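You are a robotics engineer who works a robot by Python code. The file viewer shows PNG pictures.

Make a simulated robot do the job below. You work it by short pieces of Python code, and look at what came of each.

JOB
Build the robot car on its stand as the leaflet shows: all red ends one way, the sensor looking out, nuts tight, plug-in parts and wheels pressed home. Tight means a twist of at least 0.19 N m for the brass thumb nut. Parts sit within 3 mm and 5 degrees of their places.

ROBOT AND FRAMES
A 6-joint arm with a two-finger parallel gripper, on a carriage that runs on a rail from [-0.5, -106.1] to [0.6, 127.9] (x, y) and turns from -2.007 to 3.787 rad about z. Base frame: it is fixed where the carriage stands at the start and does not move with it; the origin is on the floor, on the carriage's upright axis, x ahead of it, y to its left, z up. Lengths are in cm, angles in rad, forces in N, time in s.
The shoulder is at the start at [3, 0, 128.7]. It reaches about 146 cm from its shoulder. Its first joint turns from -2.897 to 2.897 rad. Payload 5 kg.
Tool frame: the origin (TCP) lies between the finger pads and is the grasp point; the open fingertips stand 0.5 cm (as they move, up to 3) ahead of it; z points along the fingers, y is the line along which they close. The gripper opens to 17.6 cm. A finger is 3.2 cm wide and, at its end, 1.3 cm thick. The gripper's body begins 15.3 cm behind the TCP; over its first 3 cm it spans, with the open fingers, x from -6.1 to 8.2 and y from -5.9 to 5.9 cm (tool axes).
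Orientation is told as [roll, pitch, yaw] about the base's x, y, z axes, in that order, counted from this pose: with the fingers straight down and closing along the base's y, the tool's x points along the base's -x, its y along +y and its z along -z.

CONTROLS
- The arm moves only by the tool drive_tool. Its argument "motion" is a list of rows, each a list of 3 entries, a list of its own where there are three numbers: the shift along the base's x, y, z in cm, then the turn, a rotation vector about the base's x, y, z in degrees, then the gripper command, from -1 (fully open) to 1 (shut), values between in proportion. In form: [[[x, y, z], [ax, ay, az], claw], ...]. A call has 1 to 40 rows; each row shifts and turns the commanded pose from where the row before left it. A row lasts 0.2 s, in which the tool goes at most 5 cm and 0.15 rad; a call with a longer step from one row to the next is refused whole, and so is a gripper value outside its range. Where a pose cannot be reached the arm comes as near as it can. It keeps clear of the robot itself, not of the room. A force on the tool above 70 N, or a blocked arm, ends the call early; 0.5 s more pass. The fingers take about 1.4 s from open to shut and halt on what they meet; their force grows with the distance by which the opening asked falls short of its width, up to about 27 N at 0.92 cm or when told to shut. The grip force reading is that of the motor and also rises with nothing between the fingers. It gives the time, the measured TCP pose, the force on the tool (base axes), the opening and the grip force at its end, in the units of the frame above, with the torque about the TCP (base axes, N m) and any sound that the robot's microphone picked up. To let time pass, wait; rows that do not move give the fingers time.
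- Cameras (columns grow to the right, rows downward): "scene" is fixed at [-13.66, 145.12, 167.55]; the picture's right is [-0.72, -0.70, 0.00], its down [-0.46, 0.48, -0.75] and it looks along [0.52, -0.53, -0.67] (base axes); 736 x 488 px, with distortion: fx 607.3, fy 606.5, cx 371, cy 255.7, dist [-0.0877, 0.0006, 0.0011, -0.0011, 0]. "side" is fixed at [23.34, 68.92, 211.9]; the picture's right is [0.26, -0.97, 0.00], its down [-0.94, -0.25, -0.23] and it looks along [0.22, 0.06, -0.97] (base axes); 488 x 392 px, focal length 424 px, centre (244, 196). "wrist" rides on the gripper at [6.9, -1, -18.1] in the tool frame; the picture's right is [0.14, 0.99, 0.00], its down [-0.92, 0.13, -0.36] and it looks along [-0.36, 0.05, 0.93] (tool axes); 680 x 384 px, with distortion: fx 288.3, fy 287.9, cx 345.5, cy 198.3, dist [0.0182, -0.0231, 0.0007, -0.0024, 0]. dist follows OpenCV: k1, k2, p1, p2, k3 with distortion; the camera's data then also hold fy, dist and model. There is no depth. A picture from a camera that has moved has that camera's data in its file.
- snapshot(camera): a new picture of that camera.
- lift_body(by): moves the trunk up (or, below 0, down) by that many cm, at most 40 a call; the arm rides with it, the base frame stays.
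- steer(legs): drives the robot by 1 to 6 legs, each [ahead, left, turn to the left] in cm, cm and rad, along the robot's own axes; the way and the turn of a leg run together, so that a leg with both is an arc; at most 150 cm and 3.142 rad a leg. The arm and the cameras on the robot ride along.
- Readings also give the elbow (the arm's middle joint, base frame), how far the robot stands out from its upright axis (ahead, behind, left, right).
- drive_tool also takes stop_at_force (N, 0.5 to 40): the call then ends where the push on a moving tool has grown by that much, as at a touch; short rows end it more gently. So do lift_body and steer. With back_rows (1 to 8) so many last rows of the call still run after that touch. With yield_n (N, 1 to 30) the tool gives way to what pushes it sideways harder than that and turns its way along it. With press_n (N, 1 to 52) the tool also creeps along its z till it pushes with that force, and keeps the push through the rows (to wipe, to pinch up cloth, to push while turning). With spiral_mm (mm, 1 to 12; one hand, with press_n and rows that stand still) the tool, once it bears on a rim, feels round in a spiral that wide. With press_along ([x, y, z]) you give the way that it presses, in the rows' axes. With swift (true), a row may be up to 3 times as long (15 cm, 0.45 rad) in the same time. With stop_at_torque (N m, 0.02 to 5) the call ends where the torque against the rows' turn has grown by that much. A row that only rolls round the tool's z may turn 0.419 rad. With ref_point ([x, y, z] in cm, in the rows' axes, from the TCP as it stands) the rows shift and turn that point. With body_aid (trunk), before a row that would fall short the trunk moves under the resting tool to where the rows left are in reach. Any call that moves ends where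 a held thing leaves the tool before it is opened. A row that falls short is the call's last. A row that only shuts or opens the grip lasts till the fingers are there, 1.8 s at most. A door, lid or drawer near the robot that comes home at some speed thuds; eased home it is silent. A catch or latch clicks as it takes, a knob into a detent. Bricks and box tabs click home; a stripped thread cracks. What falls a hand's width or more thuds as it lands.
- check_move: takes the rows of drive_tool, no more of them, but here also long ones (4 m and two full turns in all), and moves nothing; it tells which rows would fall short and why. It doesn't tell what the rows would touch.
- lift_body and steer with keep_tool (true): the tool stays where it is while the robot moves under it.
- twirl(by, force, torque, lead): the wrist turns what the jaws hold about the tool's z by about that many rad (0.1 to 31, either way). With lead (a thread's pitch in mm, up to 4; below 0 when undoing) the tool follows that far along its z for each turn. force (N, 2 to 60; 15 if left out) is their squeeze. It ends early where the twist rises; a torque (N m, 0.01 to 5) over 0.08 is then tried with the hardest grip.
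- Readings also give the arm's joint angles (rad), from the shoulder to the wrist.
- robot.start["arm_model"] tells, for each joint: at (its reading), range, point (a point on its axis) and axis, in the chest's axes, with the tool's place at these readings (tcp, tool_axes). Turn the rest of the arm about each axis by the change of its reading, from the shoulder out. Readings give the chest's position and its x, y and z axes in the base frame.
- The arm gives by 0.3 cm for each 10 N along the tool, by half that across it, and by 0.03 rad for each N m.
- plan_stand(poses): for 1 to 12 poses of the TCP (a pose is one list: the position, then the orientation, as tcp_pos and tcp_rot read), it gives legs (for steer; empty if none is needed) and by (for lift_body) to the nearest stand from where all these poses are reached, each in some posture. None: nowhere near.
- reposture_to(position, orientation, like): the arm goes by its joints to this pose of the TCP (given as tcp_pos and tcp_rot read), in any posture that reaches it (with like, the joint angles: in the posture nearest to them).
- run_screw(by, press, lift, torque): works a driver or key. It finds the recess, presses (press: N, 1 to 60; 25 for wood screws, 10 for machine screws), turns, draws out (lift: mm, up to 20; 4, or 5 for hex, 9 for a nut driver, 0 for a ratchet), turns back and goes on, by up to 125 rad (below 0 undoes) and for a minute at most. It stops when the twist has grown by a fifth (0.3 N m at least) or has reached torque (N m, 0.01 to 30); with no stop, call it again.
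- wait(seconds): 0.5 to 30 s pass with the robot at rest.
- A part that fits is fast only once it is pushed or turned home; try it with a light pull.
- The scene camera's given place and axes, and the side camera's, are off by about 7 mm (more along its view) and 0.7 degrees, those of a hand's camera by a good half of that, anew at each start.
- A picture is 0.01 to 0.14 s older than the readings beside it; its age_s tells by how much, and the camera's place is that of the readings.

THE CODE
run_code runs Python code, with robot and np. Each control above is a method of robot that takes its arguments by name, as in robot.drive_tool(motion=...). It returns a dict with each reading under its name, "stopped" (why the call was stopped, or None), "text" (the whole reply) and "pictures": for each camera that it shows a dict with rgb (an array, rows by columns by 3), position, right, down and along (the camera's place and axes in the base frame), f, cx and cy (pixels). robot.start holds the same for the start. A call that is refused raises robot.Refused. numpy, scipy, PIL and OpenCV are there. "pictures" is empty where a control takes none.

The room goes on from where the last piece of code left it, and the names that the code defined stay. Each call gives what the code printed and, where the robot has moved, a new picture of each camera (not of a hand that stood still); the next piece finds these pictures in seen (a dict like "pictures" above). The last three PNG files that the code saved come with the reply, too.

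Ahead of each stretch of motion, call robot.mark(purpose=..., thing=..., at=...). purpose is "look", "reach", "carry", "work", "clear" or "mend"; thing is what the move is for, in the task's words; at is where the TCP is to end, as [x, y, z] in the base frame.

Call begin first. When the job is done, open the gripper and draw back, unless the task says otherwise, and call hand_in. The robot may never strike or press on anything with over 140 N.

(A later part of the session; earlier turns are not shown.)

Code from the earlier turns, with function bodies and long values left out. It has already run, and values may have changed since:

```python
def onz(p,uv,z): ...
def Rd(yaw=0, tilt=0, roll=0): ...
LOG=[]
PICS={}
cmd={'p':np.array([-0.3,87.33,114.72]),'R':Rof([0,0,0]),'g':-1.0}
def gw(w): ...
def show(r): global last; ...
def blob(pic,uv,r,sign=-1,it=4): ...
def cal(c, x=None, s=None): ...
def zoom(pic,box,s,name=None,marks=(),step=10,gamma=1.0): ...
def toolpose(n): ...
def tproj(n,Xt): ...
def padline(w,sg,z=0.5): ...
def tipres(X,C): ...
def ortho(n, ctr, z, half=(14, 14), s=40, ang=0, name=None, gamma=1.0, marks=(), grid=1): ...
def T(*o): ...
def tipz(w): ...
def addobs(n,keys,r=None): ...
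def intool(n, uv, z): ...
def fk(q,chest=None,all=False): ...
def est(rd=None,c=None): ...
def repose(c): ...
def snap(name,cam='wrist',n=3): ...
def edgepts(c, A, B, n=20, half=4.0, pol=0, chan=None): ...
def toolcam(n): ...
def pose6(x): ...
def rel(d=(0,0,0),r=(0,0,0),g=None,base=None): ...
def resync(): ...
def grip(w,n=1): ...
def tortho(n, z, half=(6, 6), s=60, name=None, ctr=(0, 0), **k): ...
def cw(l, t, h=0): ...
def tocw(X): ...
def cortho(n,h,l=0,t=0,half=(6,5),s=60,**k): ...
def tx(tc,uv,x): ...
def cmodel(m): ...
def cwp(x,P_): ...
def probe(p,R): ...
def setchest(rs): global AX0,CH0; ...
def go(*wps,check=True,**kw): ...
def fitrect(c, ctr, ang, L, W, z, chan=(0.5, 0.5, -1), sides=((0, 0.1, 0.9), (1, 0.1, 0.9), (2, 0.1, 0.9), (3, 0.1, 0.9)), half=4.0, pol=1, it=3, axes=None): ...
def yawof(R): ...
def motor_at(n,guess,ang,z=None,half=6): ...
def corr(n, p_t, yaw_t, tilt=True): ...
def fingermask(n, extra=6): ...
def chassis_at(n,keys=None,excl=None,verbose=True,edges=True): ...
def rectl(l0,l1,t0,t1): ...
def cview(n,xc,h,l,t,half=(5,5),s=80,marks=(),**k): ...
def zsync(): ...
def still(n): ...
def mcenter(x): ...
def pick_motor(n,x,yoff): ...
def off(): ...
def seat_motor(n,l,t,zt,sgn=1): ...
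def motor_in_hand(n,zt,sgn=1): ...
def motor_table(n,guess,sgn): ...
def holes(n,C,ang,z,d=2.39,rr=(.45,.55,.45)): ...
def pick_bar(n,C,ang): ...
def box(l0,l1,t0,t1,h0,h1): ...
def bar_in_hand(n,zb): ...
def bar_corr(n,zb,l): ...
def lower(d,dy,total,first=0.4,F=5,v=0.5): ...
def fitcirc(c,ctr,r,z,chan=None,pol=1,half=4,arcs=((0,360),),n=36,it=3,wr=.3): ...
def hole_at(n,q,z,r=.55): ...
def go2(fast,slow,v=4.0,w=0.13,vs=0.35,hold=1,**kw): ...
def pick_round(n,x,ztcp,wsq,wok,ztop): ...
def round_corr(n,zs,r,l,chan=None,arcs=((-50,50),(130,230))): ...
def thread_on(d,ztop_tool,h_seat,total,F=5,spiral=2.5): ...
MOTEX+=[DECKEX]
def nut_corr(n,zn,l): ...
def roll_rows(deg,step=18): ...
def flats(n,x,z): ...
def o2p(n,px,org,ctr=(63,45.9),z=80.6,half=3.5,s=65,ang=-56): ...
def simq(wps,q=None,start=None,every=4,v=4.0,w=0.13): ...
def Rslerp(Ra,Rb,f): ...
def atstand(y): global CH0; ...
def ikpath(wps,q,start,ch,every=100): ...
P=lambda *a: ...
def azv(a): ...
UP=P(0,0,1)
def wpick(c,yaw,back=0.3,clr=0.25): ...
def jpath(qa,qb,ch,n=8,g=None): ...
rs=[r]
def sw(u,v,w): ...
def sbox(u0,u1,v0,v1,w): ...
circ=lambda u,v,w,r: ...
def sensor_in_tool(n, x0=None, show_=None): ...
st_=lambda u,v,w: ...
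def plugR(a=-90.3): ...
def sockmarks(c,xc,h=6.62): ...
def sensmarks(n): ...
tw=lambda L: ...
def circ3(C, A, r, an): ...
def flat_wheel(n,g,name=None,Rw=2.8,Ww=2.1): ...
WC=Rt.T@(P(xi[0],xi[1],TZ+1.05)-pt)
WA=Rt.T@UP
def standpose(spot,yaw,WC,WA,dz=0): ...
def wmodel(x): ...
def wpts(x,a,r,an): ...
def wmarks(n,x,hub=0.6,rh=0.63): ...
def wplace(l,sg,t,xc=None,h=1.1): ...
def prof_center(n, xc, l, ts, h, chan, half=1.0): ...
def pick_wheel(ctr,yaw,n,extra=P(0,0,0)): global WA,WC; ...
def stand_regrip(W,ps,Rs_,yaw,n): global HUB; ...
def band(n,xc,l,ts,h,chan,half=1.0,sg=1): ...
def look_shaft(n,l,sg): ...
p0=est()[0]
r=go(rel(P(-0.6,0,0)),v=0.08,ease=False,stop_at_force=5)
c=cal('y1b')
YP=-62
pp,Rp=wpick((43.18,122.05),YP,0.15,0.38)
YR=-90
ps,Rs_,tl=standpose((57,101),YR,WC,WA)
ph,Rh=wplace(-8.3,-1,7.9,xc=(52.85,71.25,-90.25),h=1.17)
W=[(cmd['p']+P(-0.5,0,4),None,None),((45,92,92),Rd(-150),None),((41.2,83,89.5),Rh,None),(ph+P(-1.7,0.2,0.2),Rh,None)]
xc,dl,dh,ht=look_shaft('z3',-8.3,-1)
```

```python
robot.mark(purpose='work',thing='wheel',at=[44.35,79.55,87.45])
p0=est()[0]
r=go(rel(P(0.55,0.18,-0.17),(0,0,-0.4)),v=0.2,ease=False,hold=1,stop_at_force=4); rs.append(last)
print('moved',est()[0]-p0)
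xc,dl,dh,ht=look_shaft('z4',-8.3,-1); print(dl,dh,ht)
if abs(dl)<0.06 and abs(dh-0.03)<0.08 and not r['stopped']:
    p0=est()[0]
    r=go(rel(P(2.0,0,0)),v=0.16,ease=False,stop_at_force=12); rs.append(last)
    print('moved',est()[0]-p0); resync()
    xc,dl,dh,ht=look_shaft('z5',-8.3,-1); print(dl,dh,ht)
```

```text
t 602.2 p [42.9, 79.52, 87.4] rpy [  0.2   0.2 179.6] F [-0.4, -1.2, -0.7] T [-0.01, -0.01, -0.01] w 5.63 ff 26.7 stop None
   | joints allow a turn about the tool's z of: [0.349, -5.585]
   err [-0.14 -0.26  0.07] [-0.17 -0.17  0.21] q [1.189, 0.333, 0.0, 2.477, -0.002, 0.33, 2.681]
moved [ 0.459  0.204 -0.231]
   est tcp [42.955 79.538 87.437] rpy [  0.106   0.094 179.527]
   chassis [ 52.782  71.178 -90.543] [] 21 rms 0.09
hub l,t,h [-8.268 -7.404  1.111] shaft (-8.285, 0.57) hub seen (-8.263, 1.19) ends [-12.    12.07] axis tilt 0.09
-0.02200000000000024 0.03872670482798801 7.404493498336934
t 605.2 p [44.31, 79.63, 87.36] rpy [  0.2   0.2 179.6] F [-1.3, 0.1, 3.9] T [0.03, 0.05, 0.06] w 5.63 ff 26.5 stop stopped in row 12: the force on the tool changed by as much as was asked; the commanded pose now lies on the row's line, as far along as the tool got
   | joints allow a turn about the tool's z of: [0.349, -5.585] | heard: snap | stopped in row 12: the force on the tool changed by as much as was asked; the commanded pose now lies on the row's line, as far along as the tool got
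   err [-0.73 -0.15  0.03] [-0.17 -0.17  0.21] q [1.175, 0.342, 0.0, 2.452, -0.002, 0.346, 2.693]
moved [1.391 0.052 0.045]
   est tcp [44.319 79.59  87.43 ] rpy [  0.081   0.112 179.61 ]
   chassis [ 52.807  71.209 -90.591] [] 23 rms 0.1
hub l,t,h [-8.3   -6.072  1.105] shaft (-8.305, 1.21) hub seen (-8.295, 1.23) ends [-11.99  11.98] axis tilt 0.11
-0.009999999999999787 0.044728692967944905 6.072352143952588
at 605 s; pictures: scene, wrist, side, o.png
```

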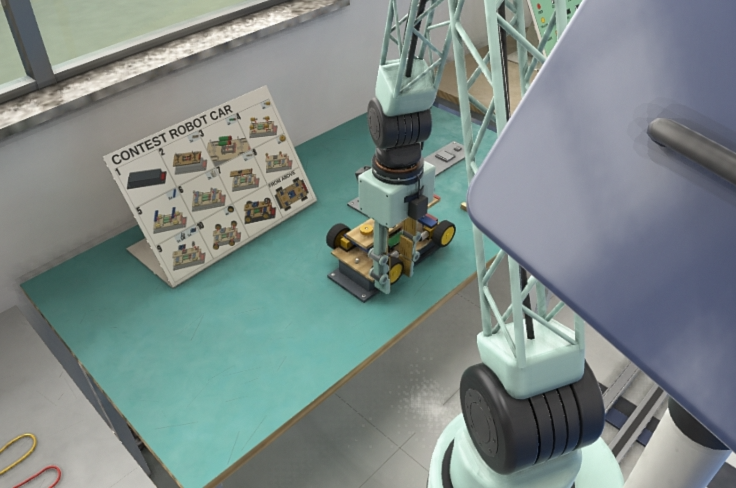

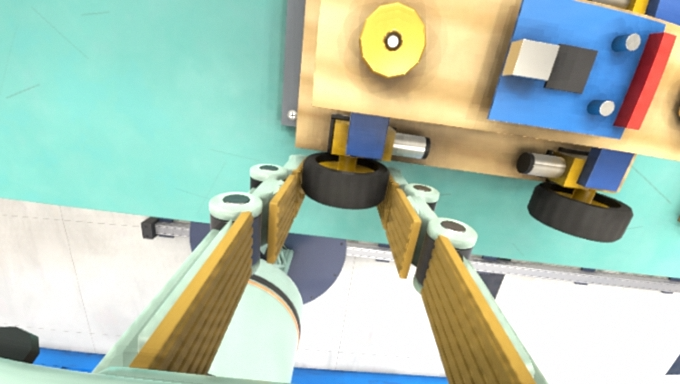

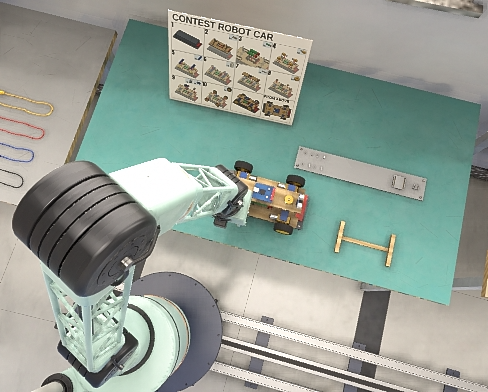

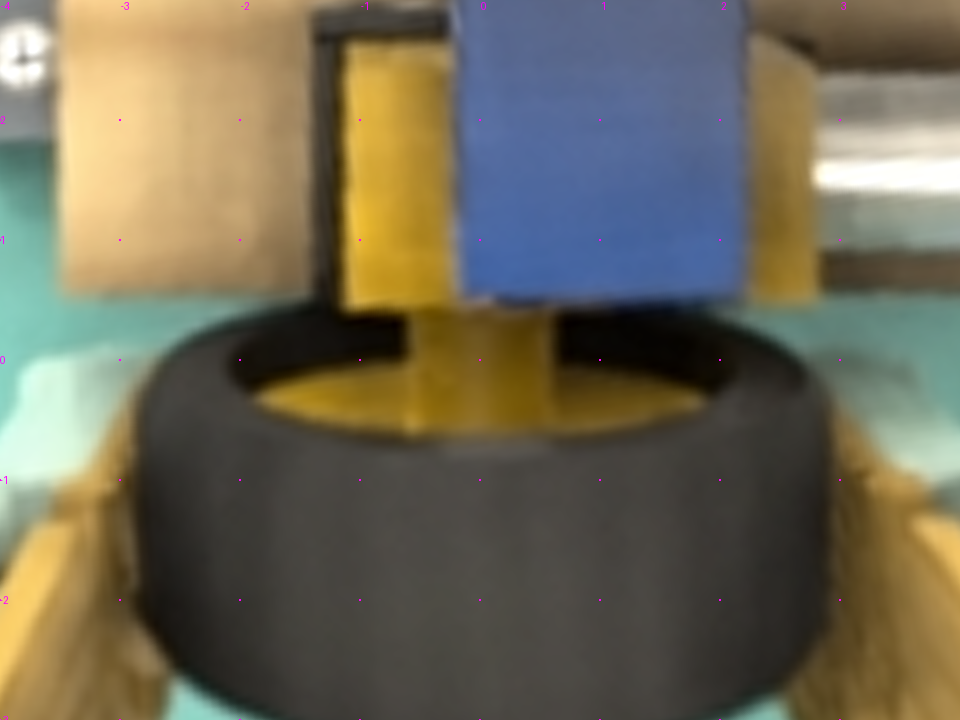

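```python
p0=est()[0]
r=go(rel(P(-0.6,0,0)),v=0.08,ease=False,stop_at_force=5); print('moved',est()[0]-p0); resync()
xc,dl,dh,ht=look_shaft('z6',-8.3,-1)
assert r['stopped'] and ht<6.15
robot.mark(purpose='clear',thing='wheel',at=[42,71,110])
grip(7.4)
W=[(cmd['p']+P(-0.8,0,7),None,None),((42,71,110),Rd(-180),gw(12))]
simq(W)
go(*W,v=4.0,hold=3); rs.append(last)
snap('f0',n=4); snap('f_s','scene',5); snap('f_d','side',5)
xc=chassis_at('f0',keys=[],excl=MOTEX)
cview('f0',xc,3,0,0,half=(15,11),s=45,name='/tmp/o.png')
zoom('f_s',(315,165,475,310),7,'/tmp/z.png')
```

```text
t 606.5 p [44.28, 79.64, 87.36] rpy [  0.2   0.2 179.6] F [1.0, 0.2, -0.8] T [0.0, 0.06, 0.03] w 5.63 ff 26.5 stop stopped in row 4: the force on the tool changed by as much as was asked; the commanded pose now lies on the row's line, as far along as the tool got
   | joints allow a turn about the tool's z of: [0.349, -5.585] | stopped in row 4: the force on the tool changed by as much as was asked; the commanded pose now lies on the row's line, as far along as the tool got
   err [ 0.54  0.04 -0.11] [-0.07 -0.07 -0.04] q [1.175, 0.342, 0.0, 2.452, -0.002, 0.346, 2.691]
moved [-0.01   0.003 -0.   ]
   est tcp [44.305 79.594 87.431] rpy [  0.082   0.108 179.668]
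   chassis [ 52.824  71.232 -90.389] [] 23 rms 0.08
hub l,t,h [-8.306 -6.073  1.106] shaft (-8.305, 1.19) hub seen (-8.301, 1.23) ends [-11.99  11.98] axis tilt 0.11
t 607.3 p [44.36, 79.43, 87.38] rpy [  0.2   0.2 179.6] F [0.6, 0.2, -0.3] T [-0.01, -0.04, -0.04] w 7.44 ff 0.1 stop None
   | mean force: [0.43, 0.09, 0.34] | joints allow a turn about the tool's z of: [0.349, -5.585]
0 [44.1 79.6 89.2] [ 1.18  0.31  2.44 -0.    0.39  2.69]  
4 [ 42.7  75.2 102.5] [ 1.27  0.12  2.29 -0.    0.73  2.59]  
7 [ 42.  71. 110.] [1.36 0.06 2.16 0.   0.92 2.5 ]  
max joint step 0.09
t 609.6 p [41.9, 70.93, 109.91] rpy [  0.3   0.1 179.6] F [-0.2, 0.0, -0.3] T [-0.04, 0.05, -0.03] w 12.02 ff 0.0 stop None
   | mean force: [-0.2, -0.16, 0.78] | joints allow a turn about the tool's z of: [0.524, -5.411]
   err [-0.1  -0.07 -0.09] [-0.29 -0.06 -0.44] q [1.354, 0.065, 0.0, 2.161, -0.003, 0.913, 2.515]
   est tcp [ 41.981  70.937 109.906] rpy [  0.193   0.06  179.565]
   chassis [ 52.792  71.244 -90.395] [] 23 rms 0.22
at 610 s; pictures: scene, wrist, side, o.png, z.png
```

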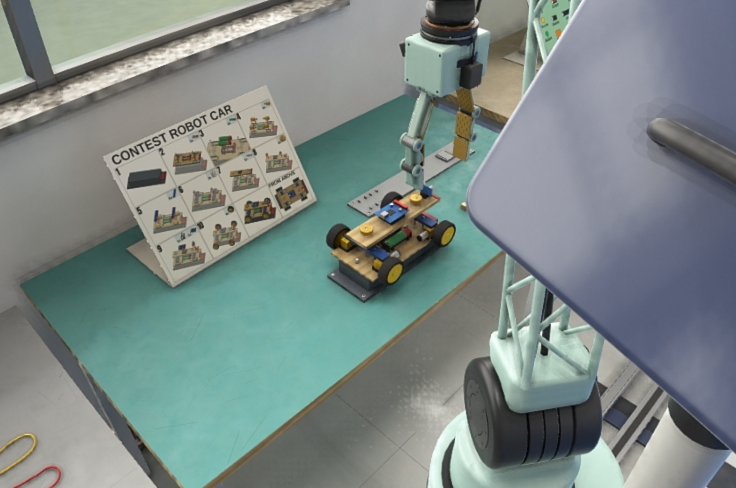

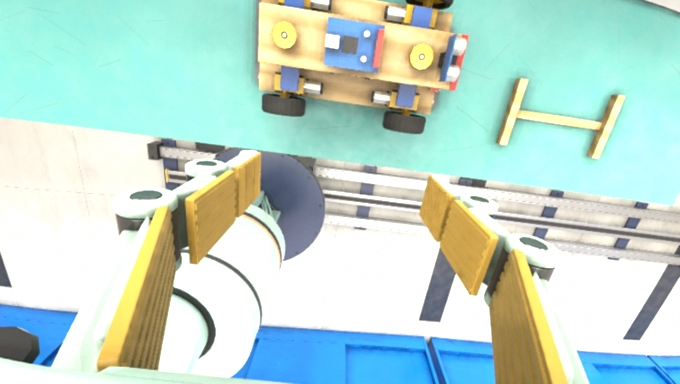

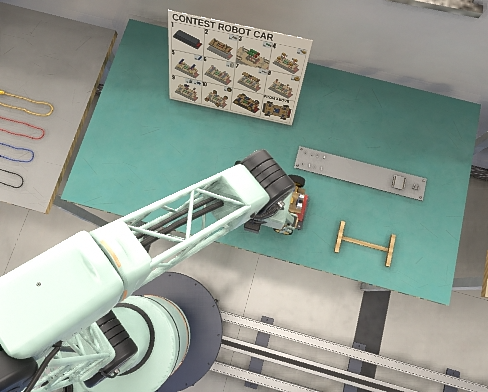

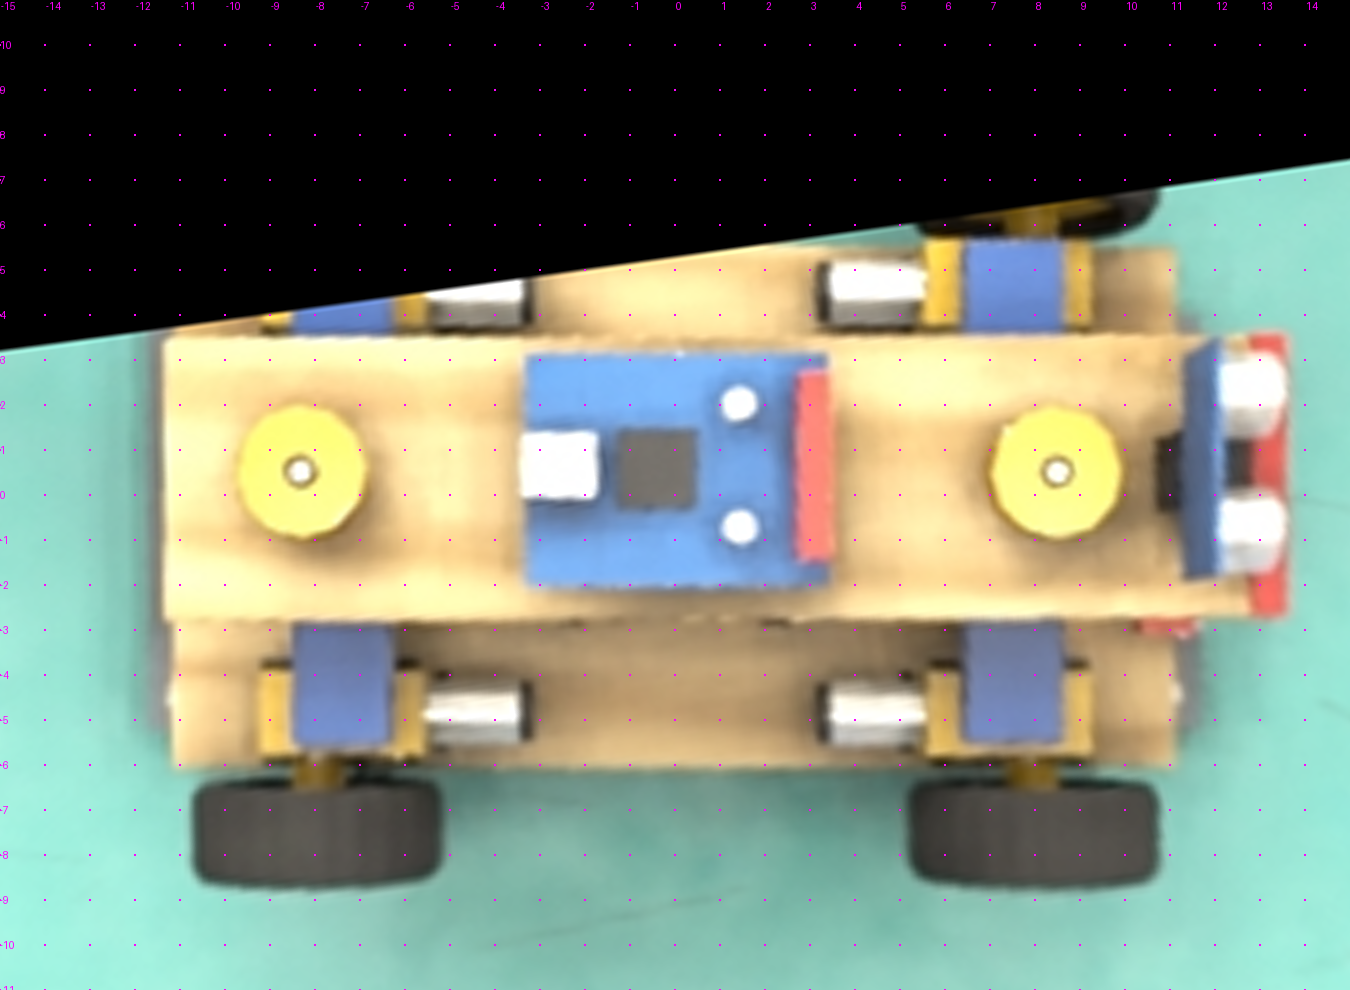

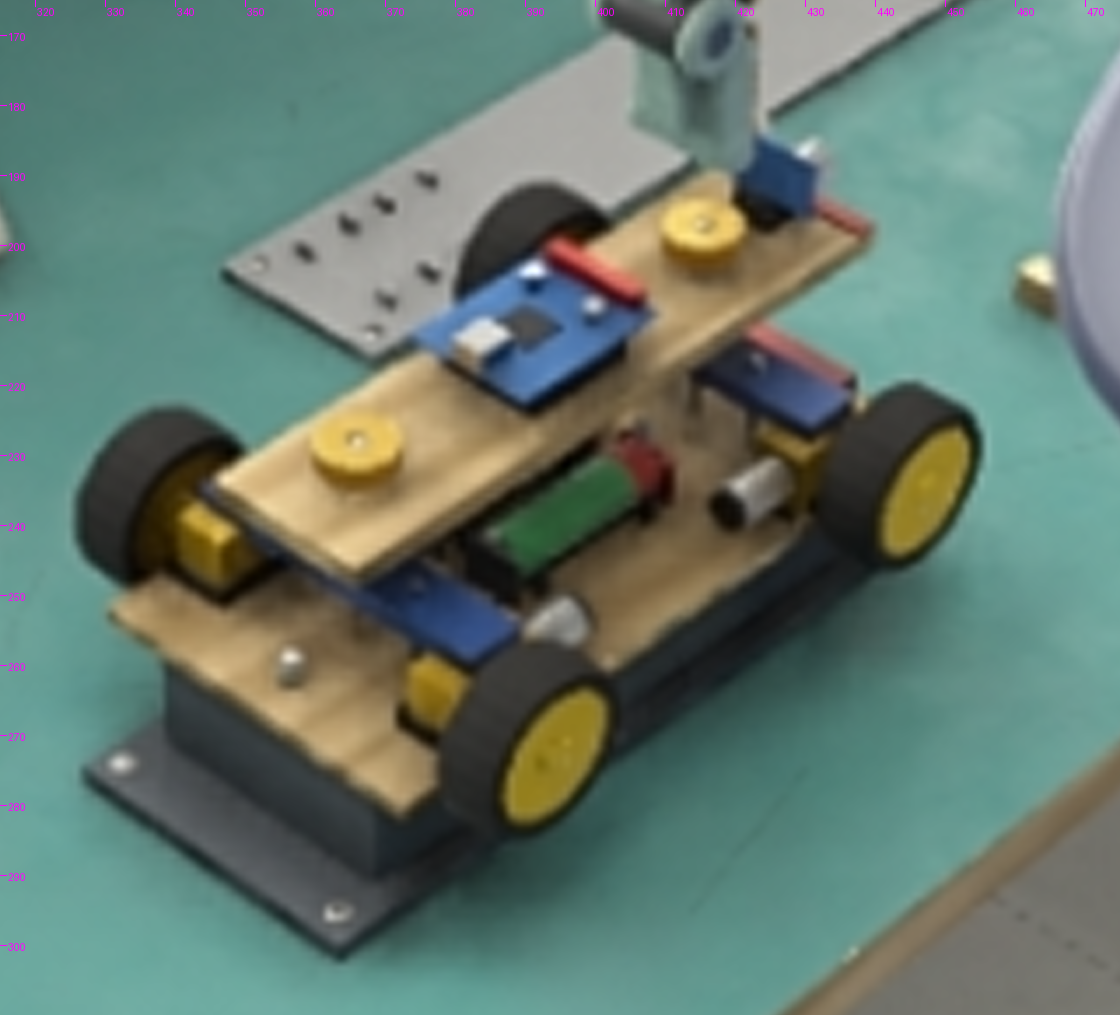

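```python
a=zoom('w6',(200,310,420,384),6,gamma=1.0)
b=zoom('u7',(0,120,190,330),5,gamma=1.2)
a.save('/tmp/a.png'); b.rotate(180).save('/tmp/b.png')
c=zoom('c6',(560,0,680,230),5,gamma=1.3).rotate(90,expand=True); c.save('/tmp/c.png')
for l in LOG:
    t=l.get('text','')
    for ln in t.split('\n'):
        if ln.startswith('heard') or 'twist' in ln: print(l['time'],ln[:200])
```

```text
55.7 heard: snap
69.9 heard: snap
329.9 stopped: the twist at the wrist rose to the torque asked for
439.8 stopped: the twist at the wrist rose to the torque asked for
455.1 heard: snap
487.1 heard: snap
517.0 heard: snap
547.1 heard: snap
574.6 heard: snap
605.2 heard: snap
at 610 s; pictures: a.png, b.png, c.png
```

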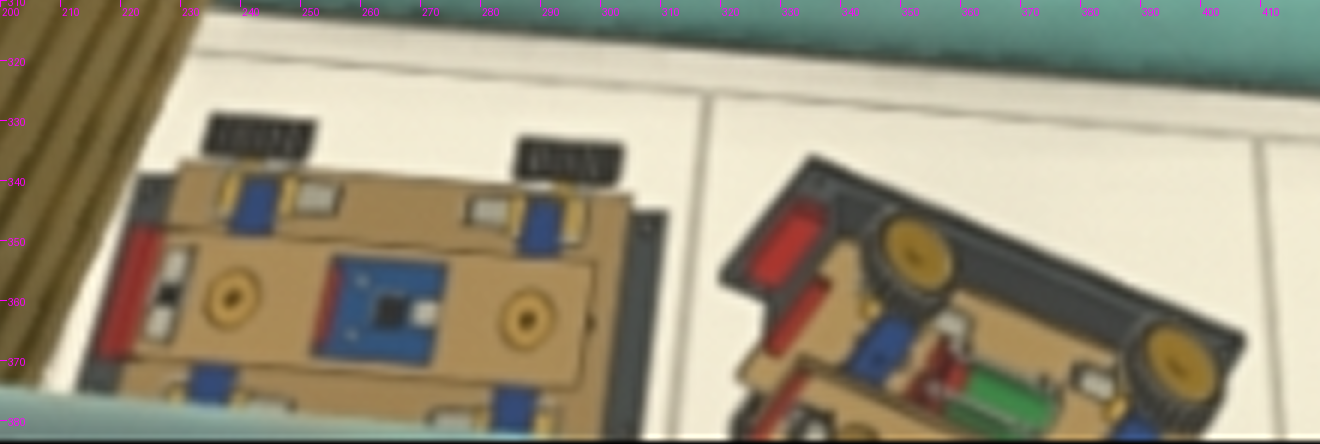

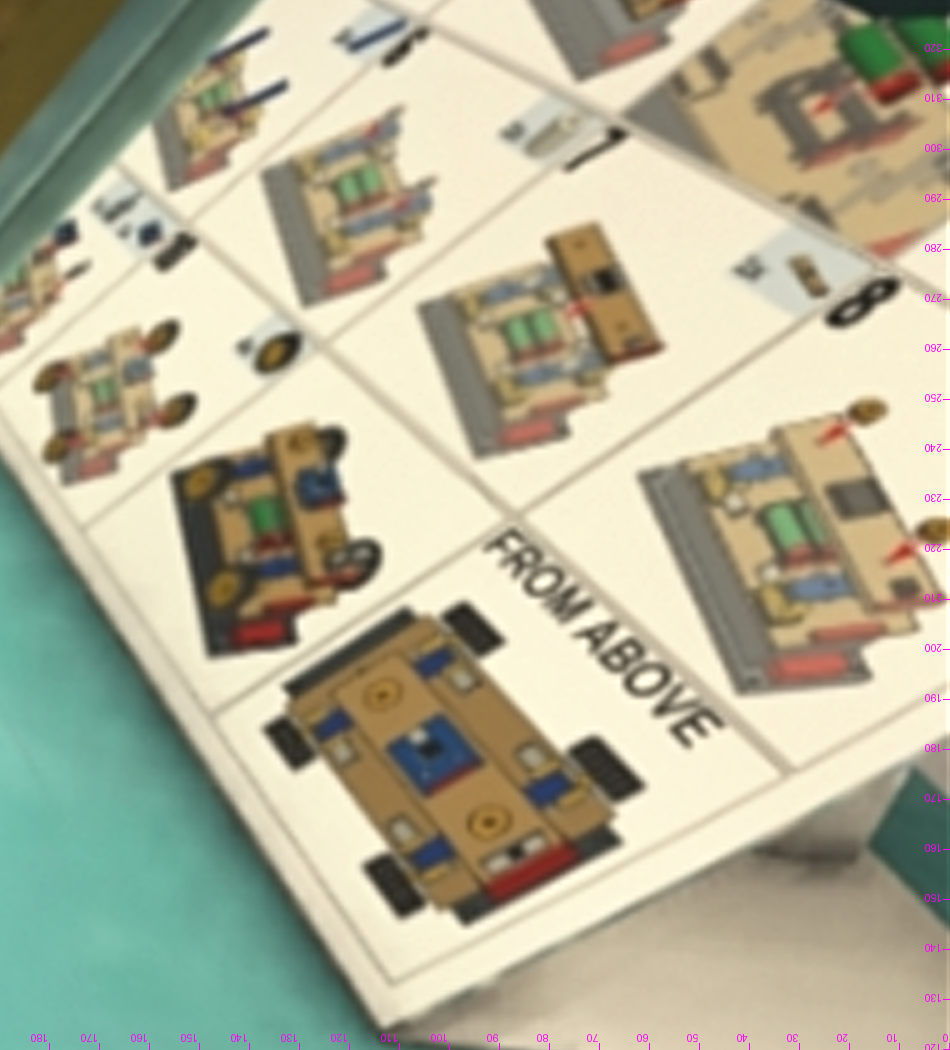

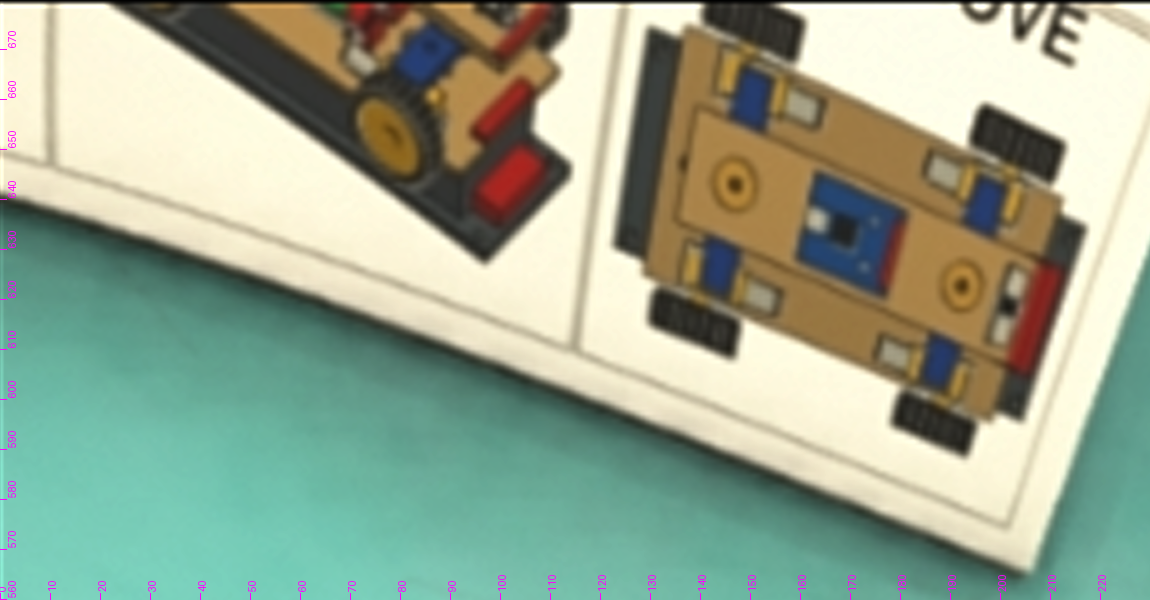

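Request:
hand_in()

```text
Handed in.
```

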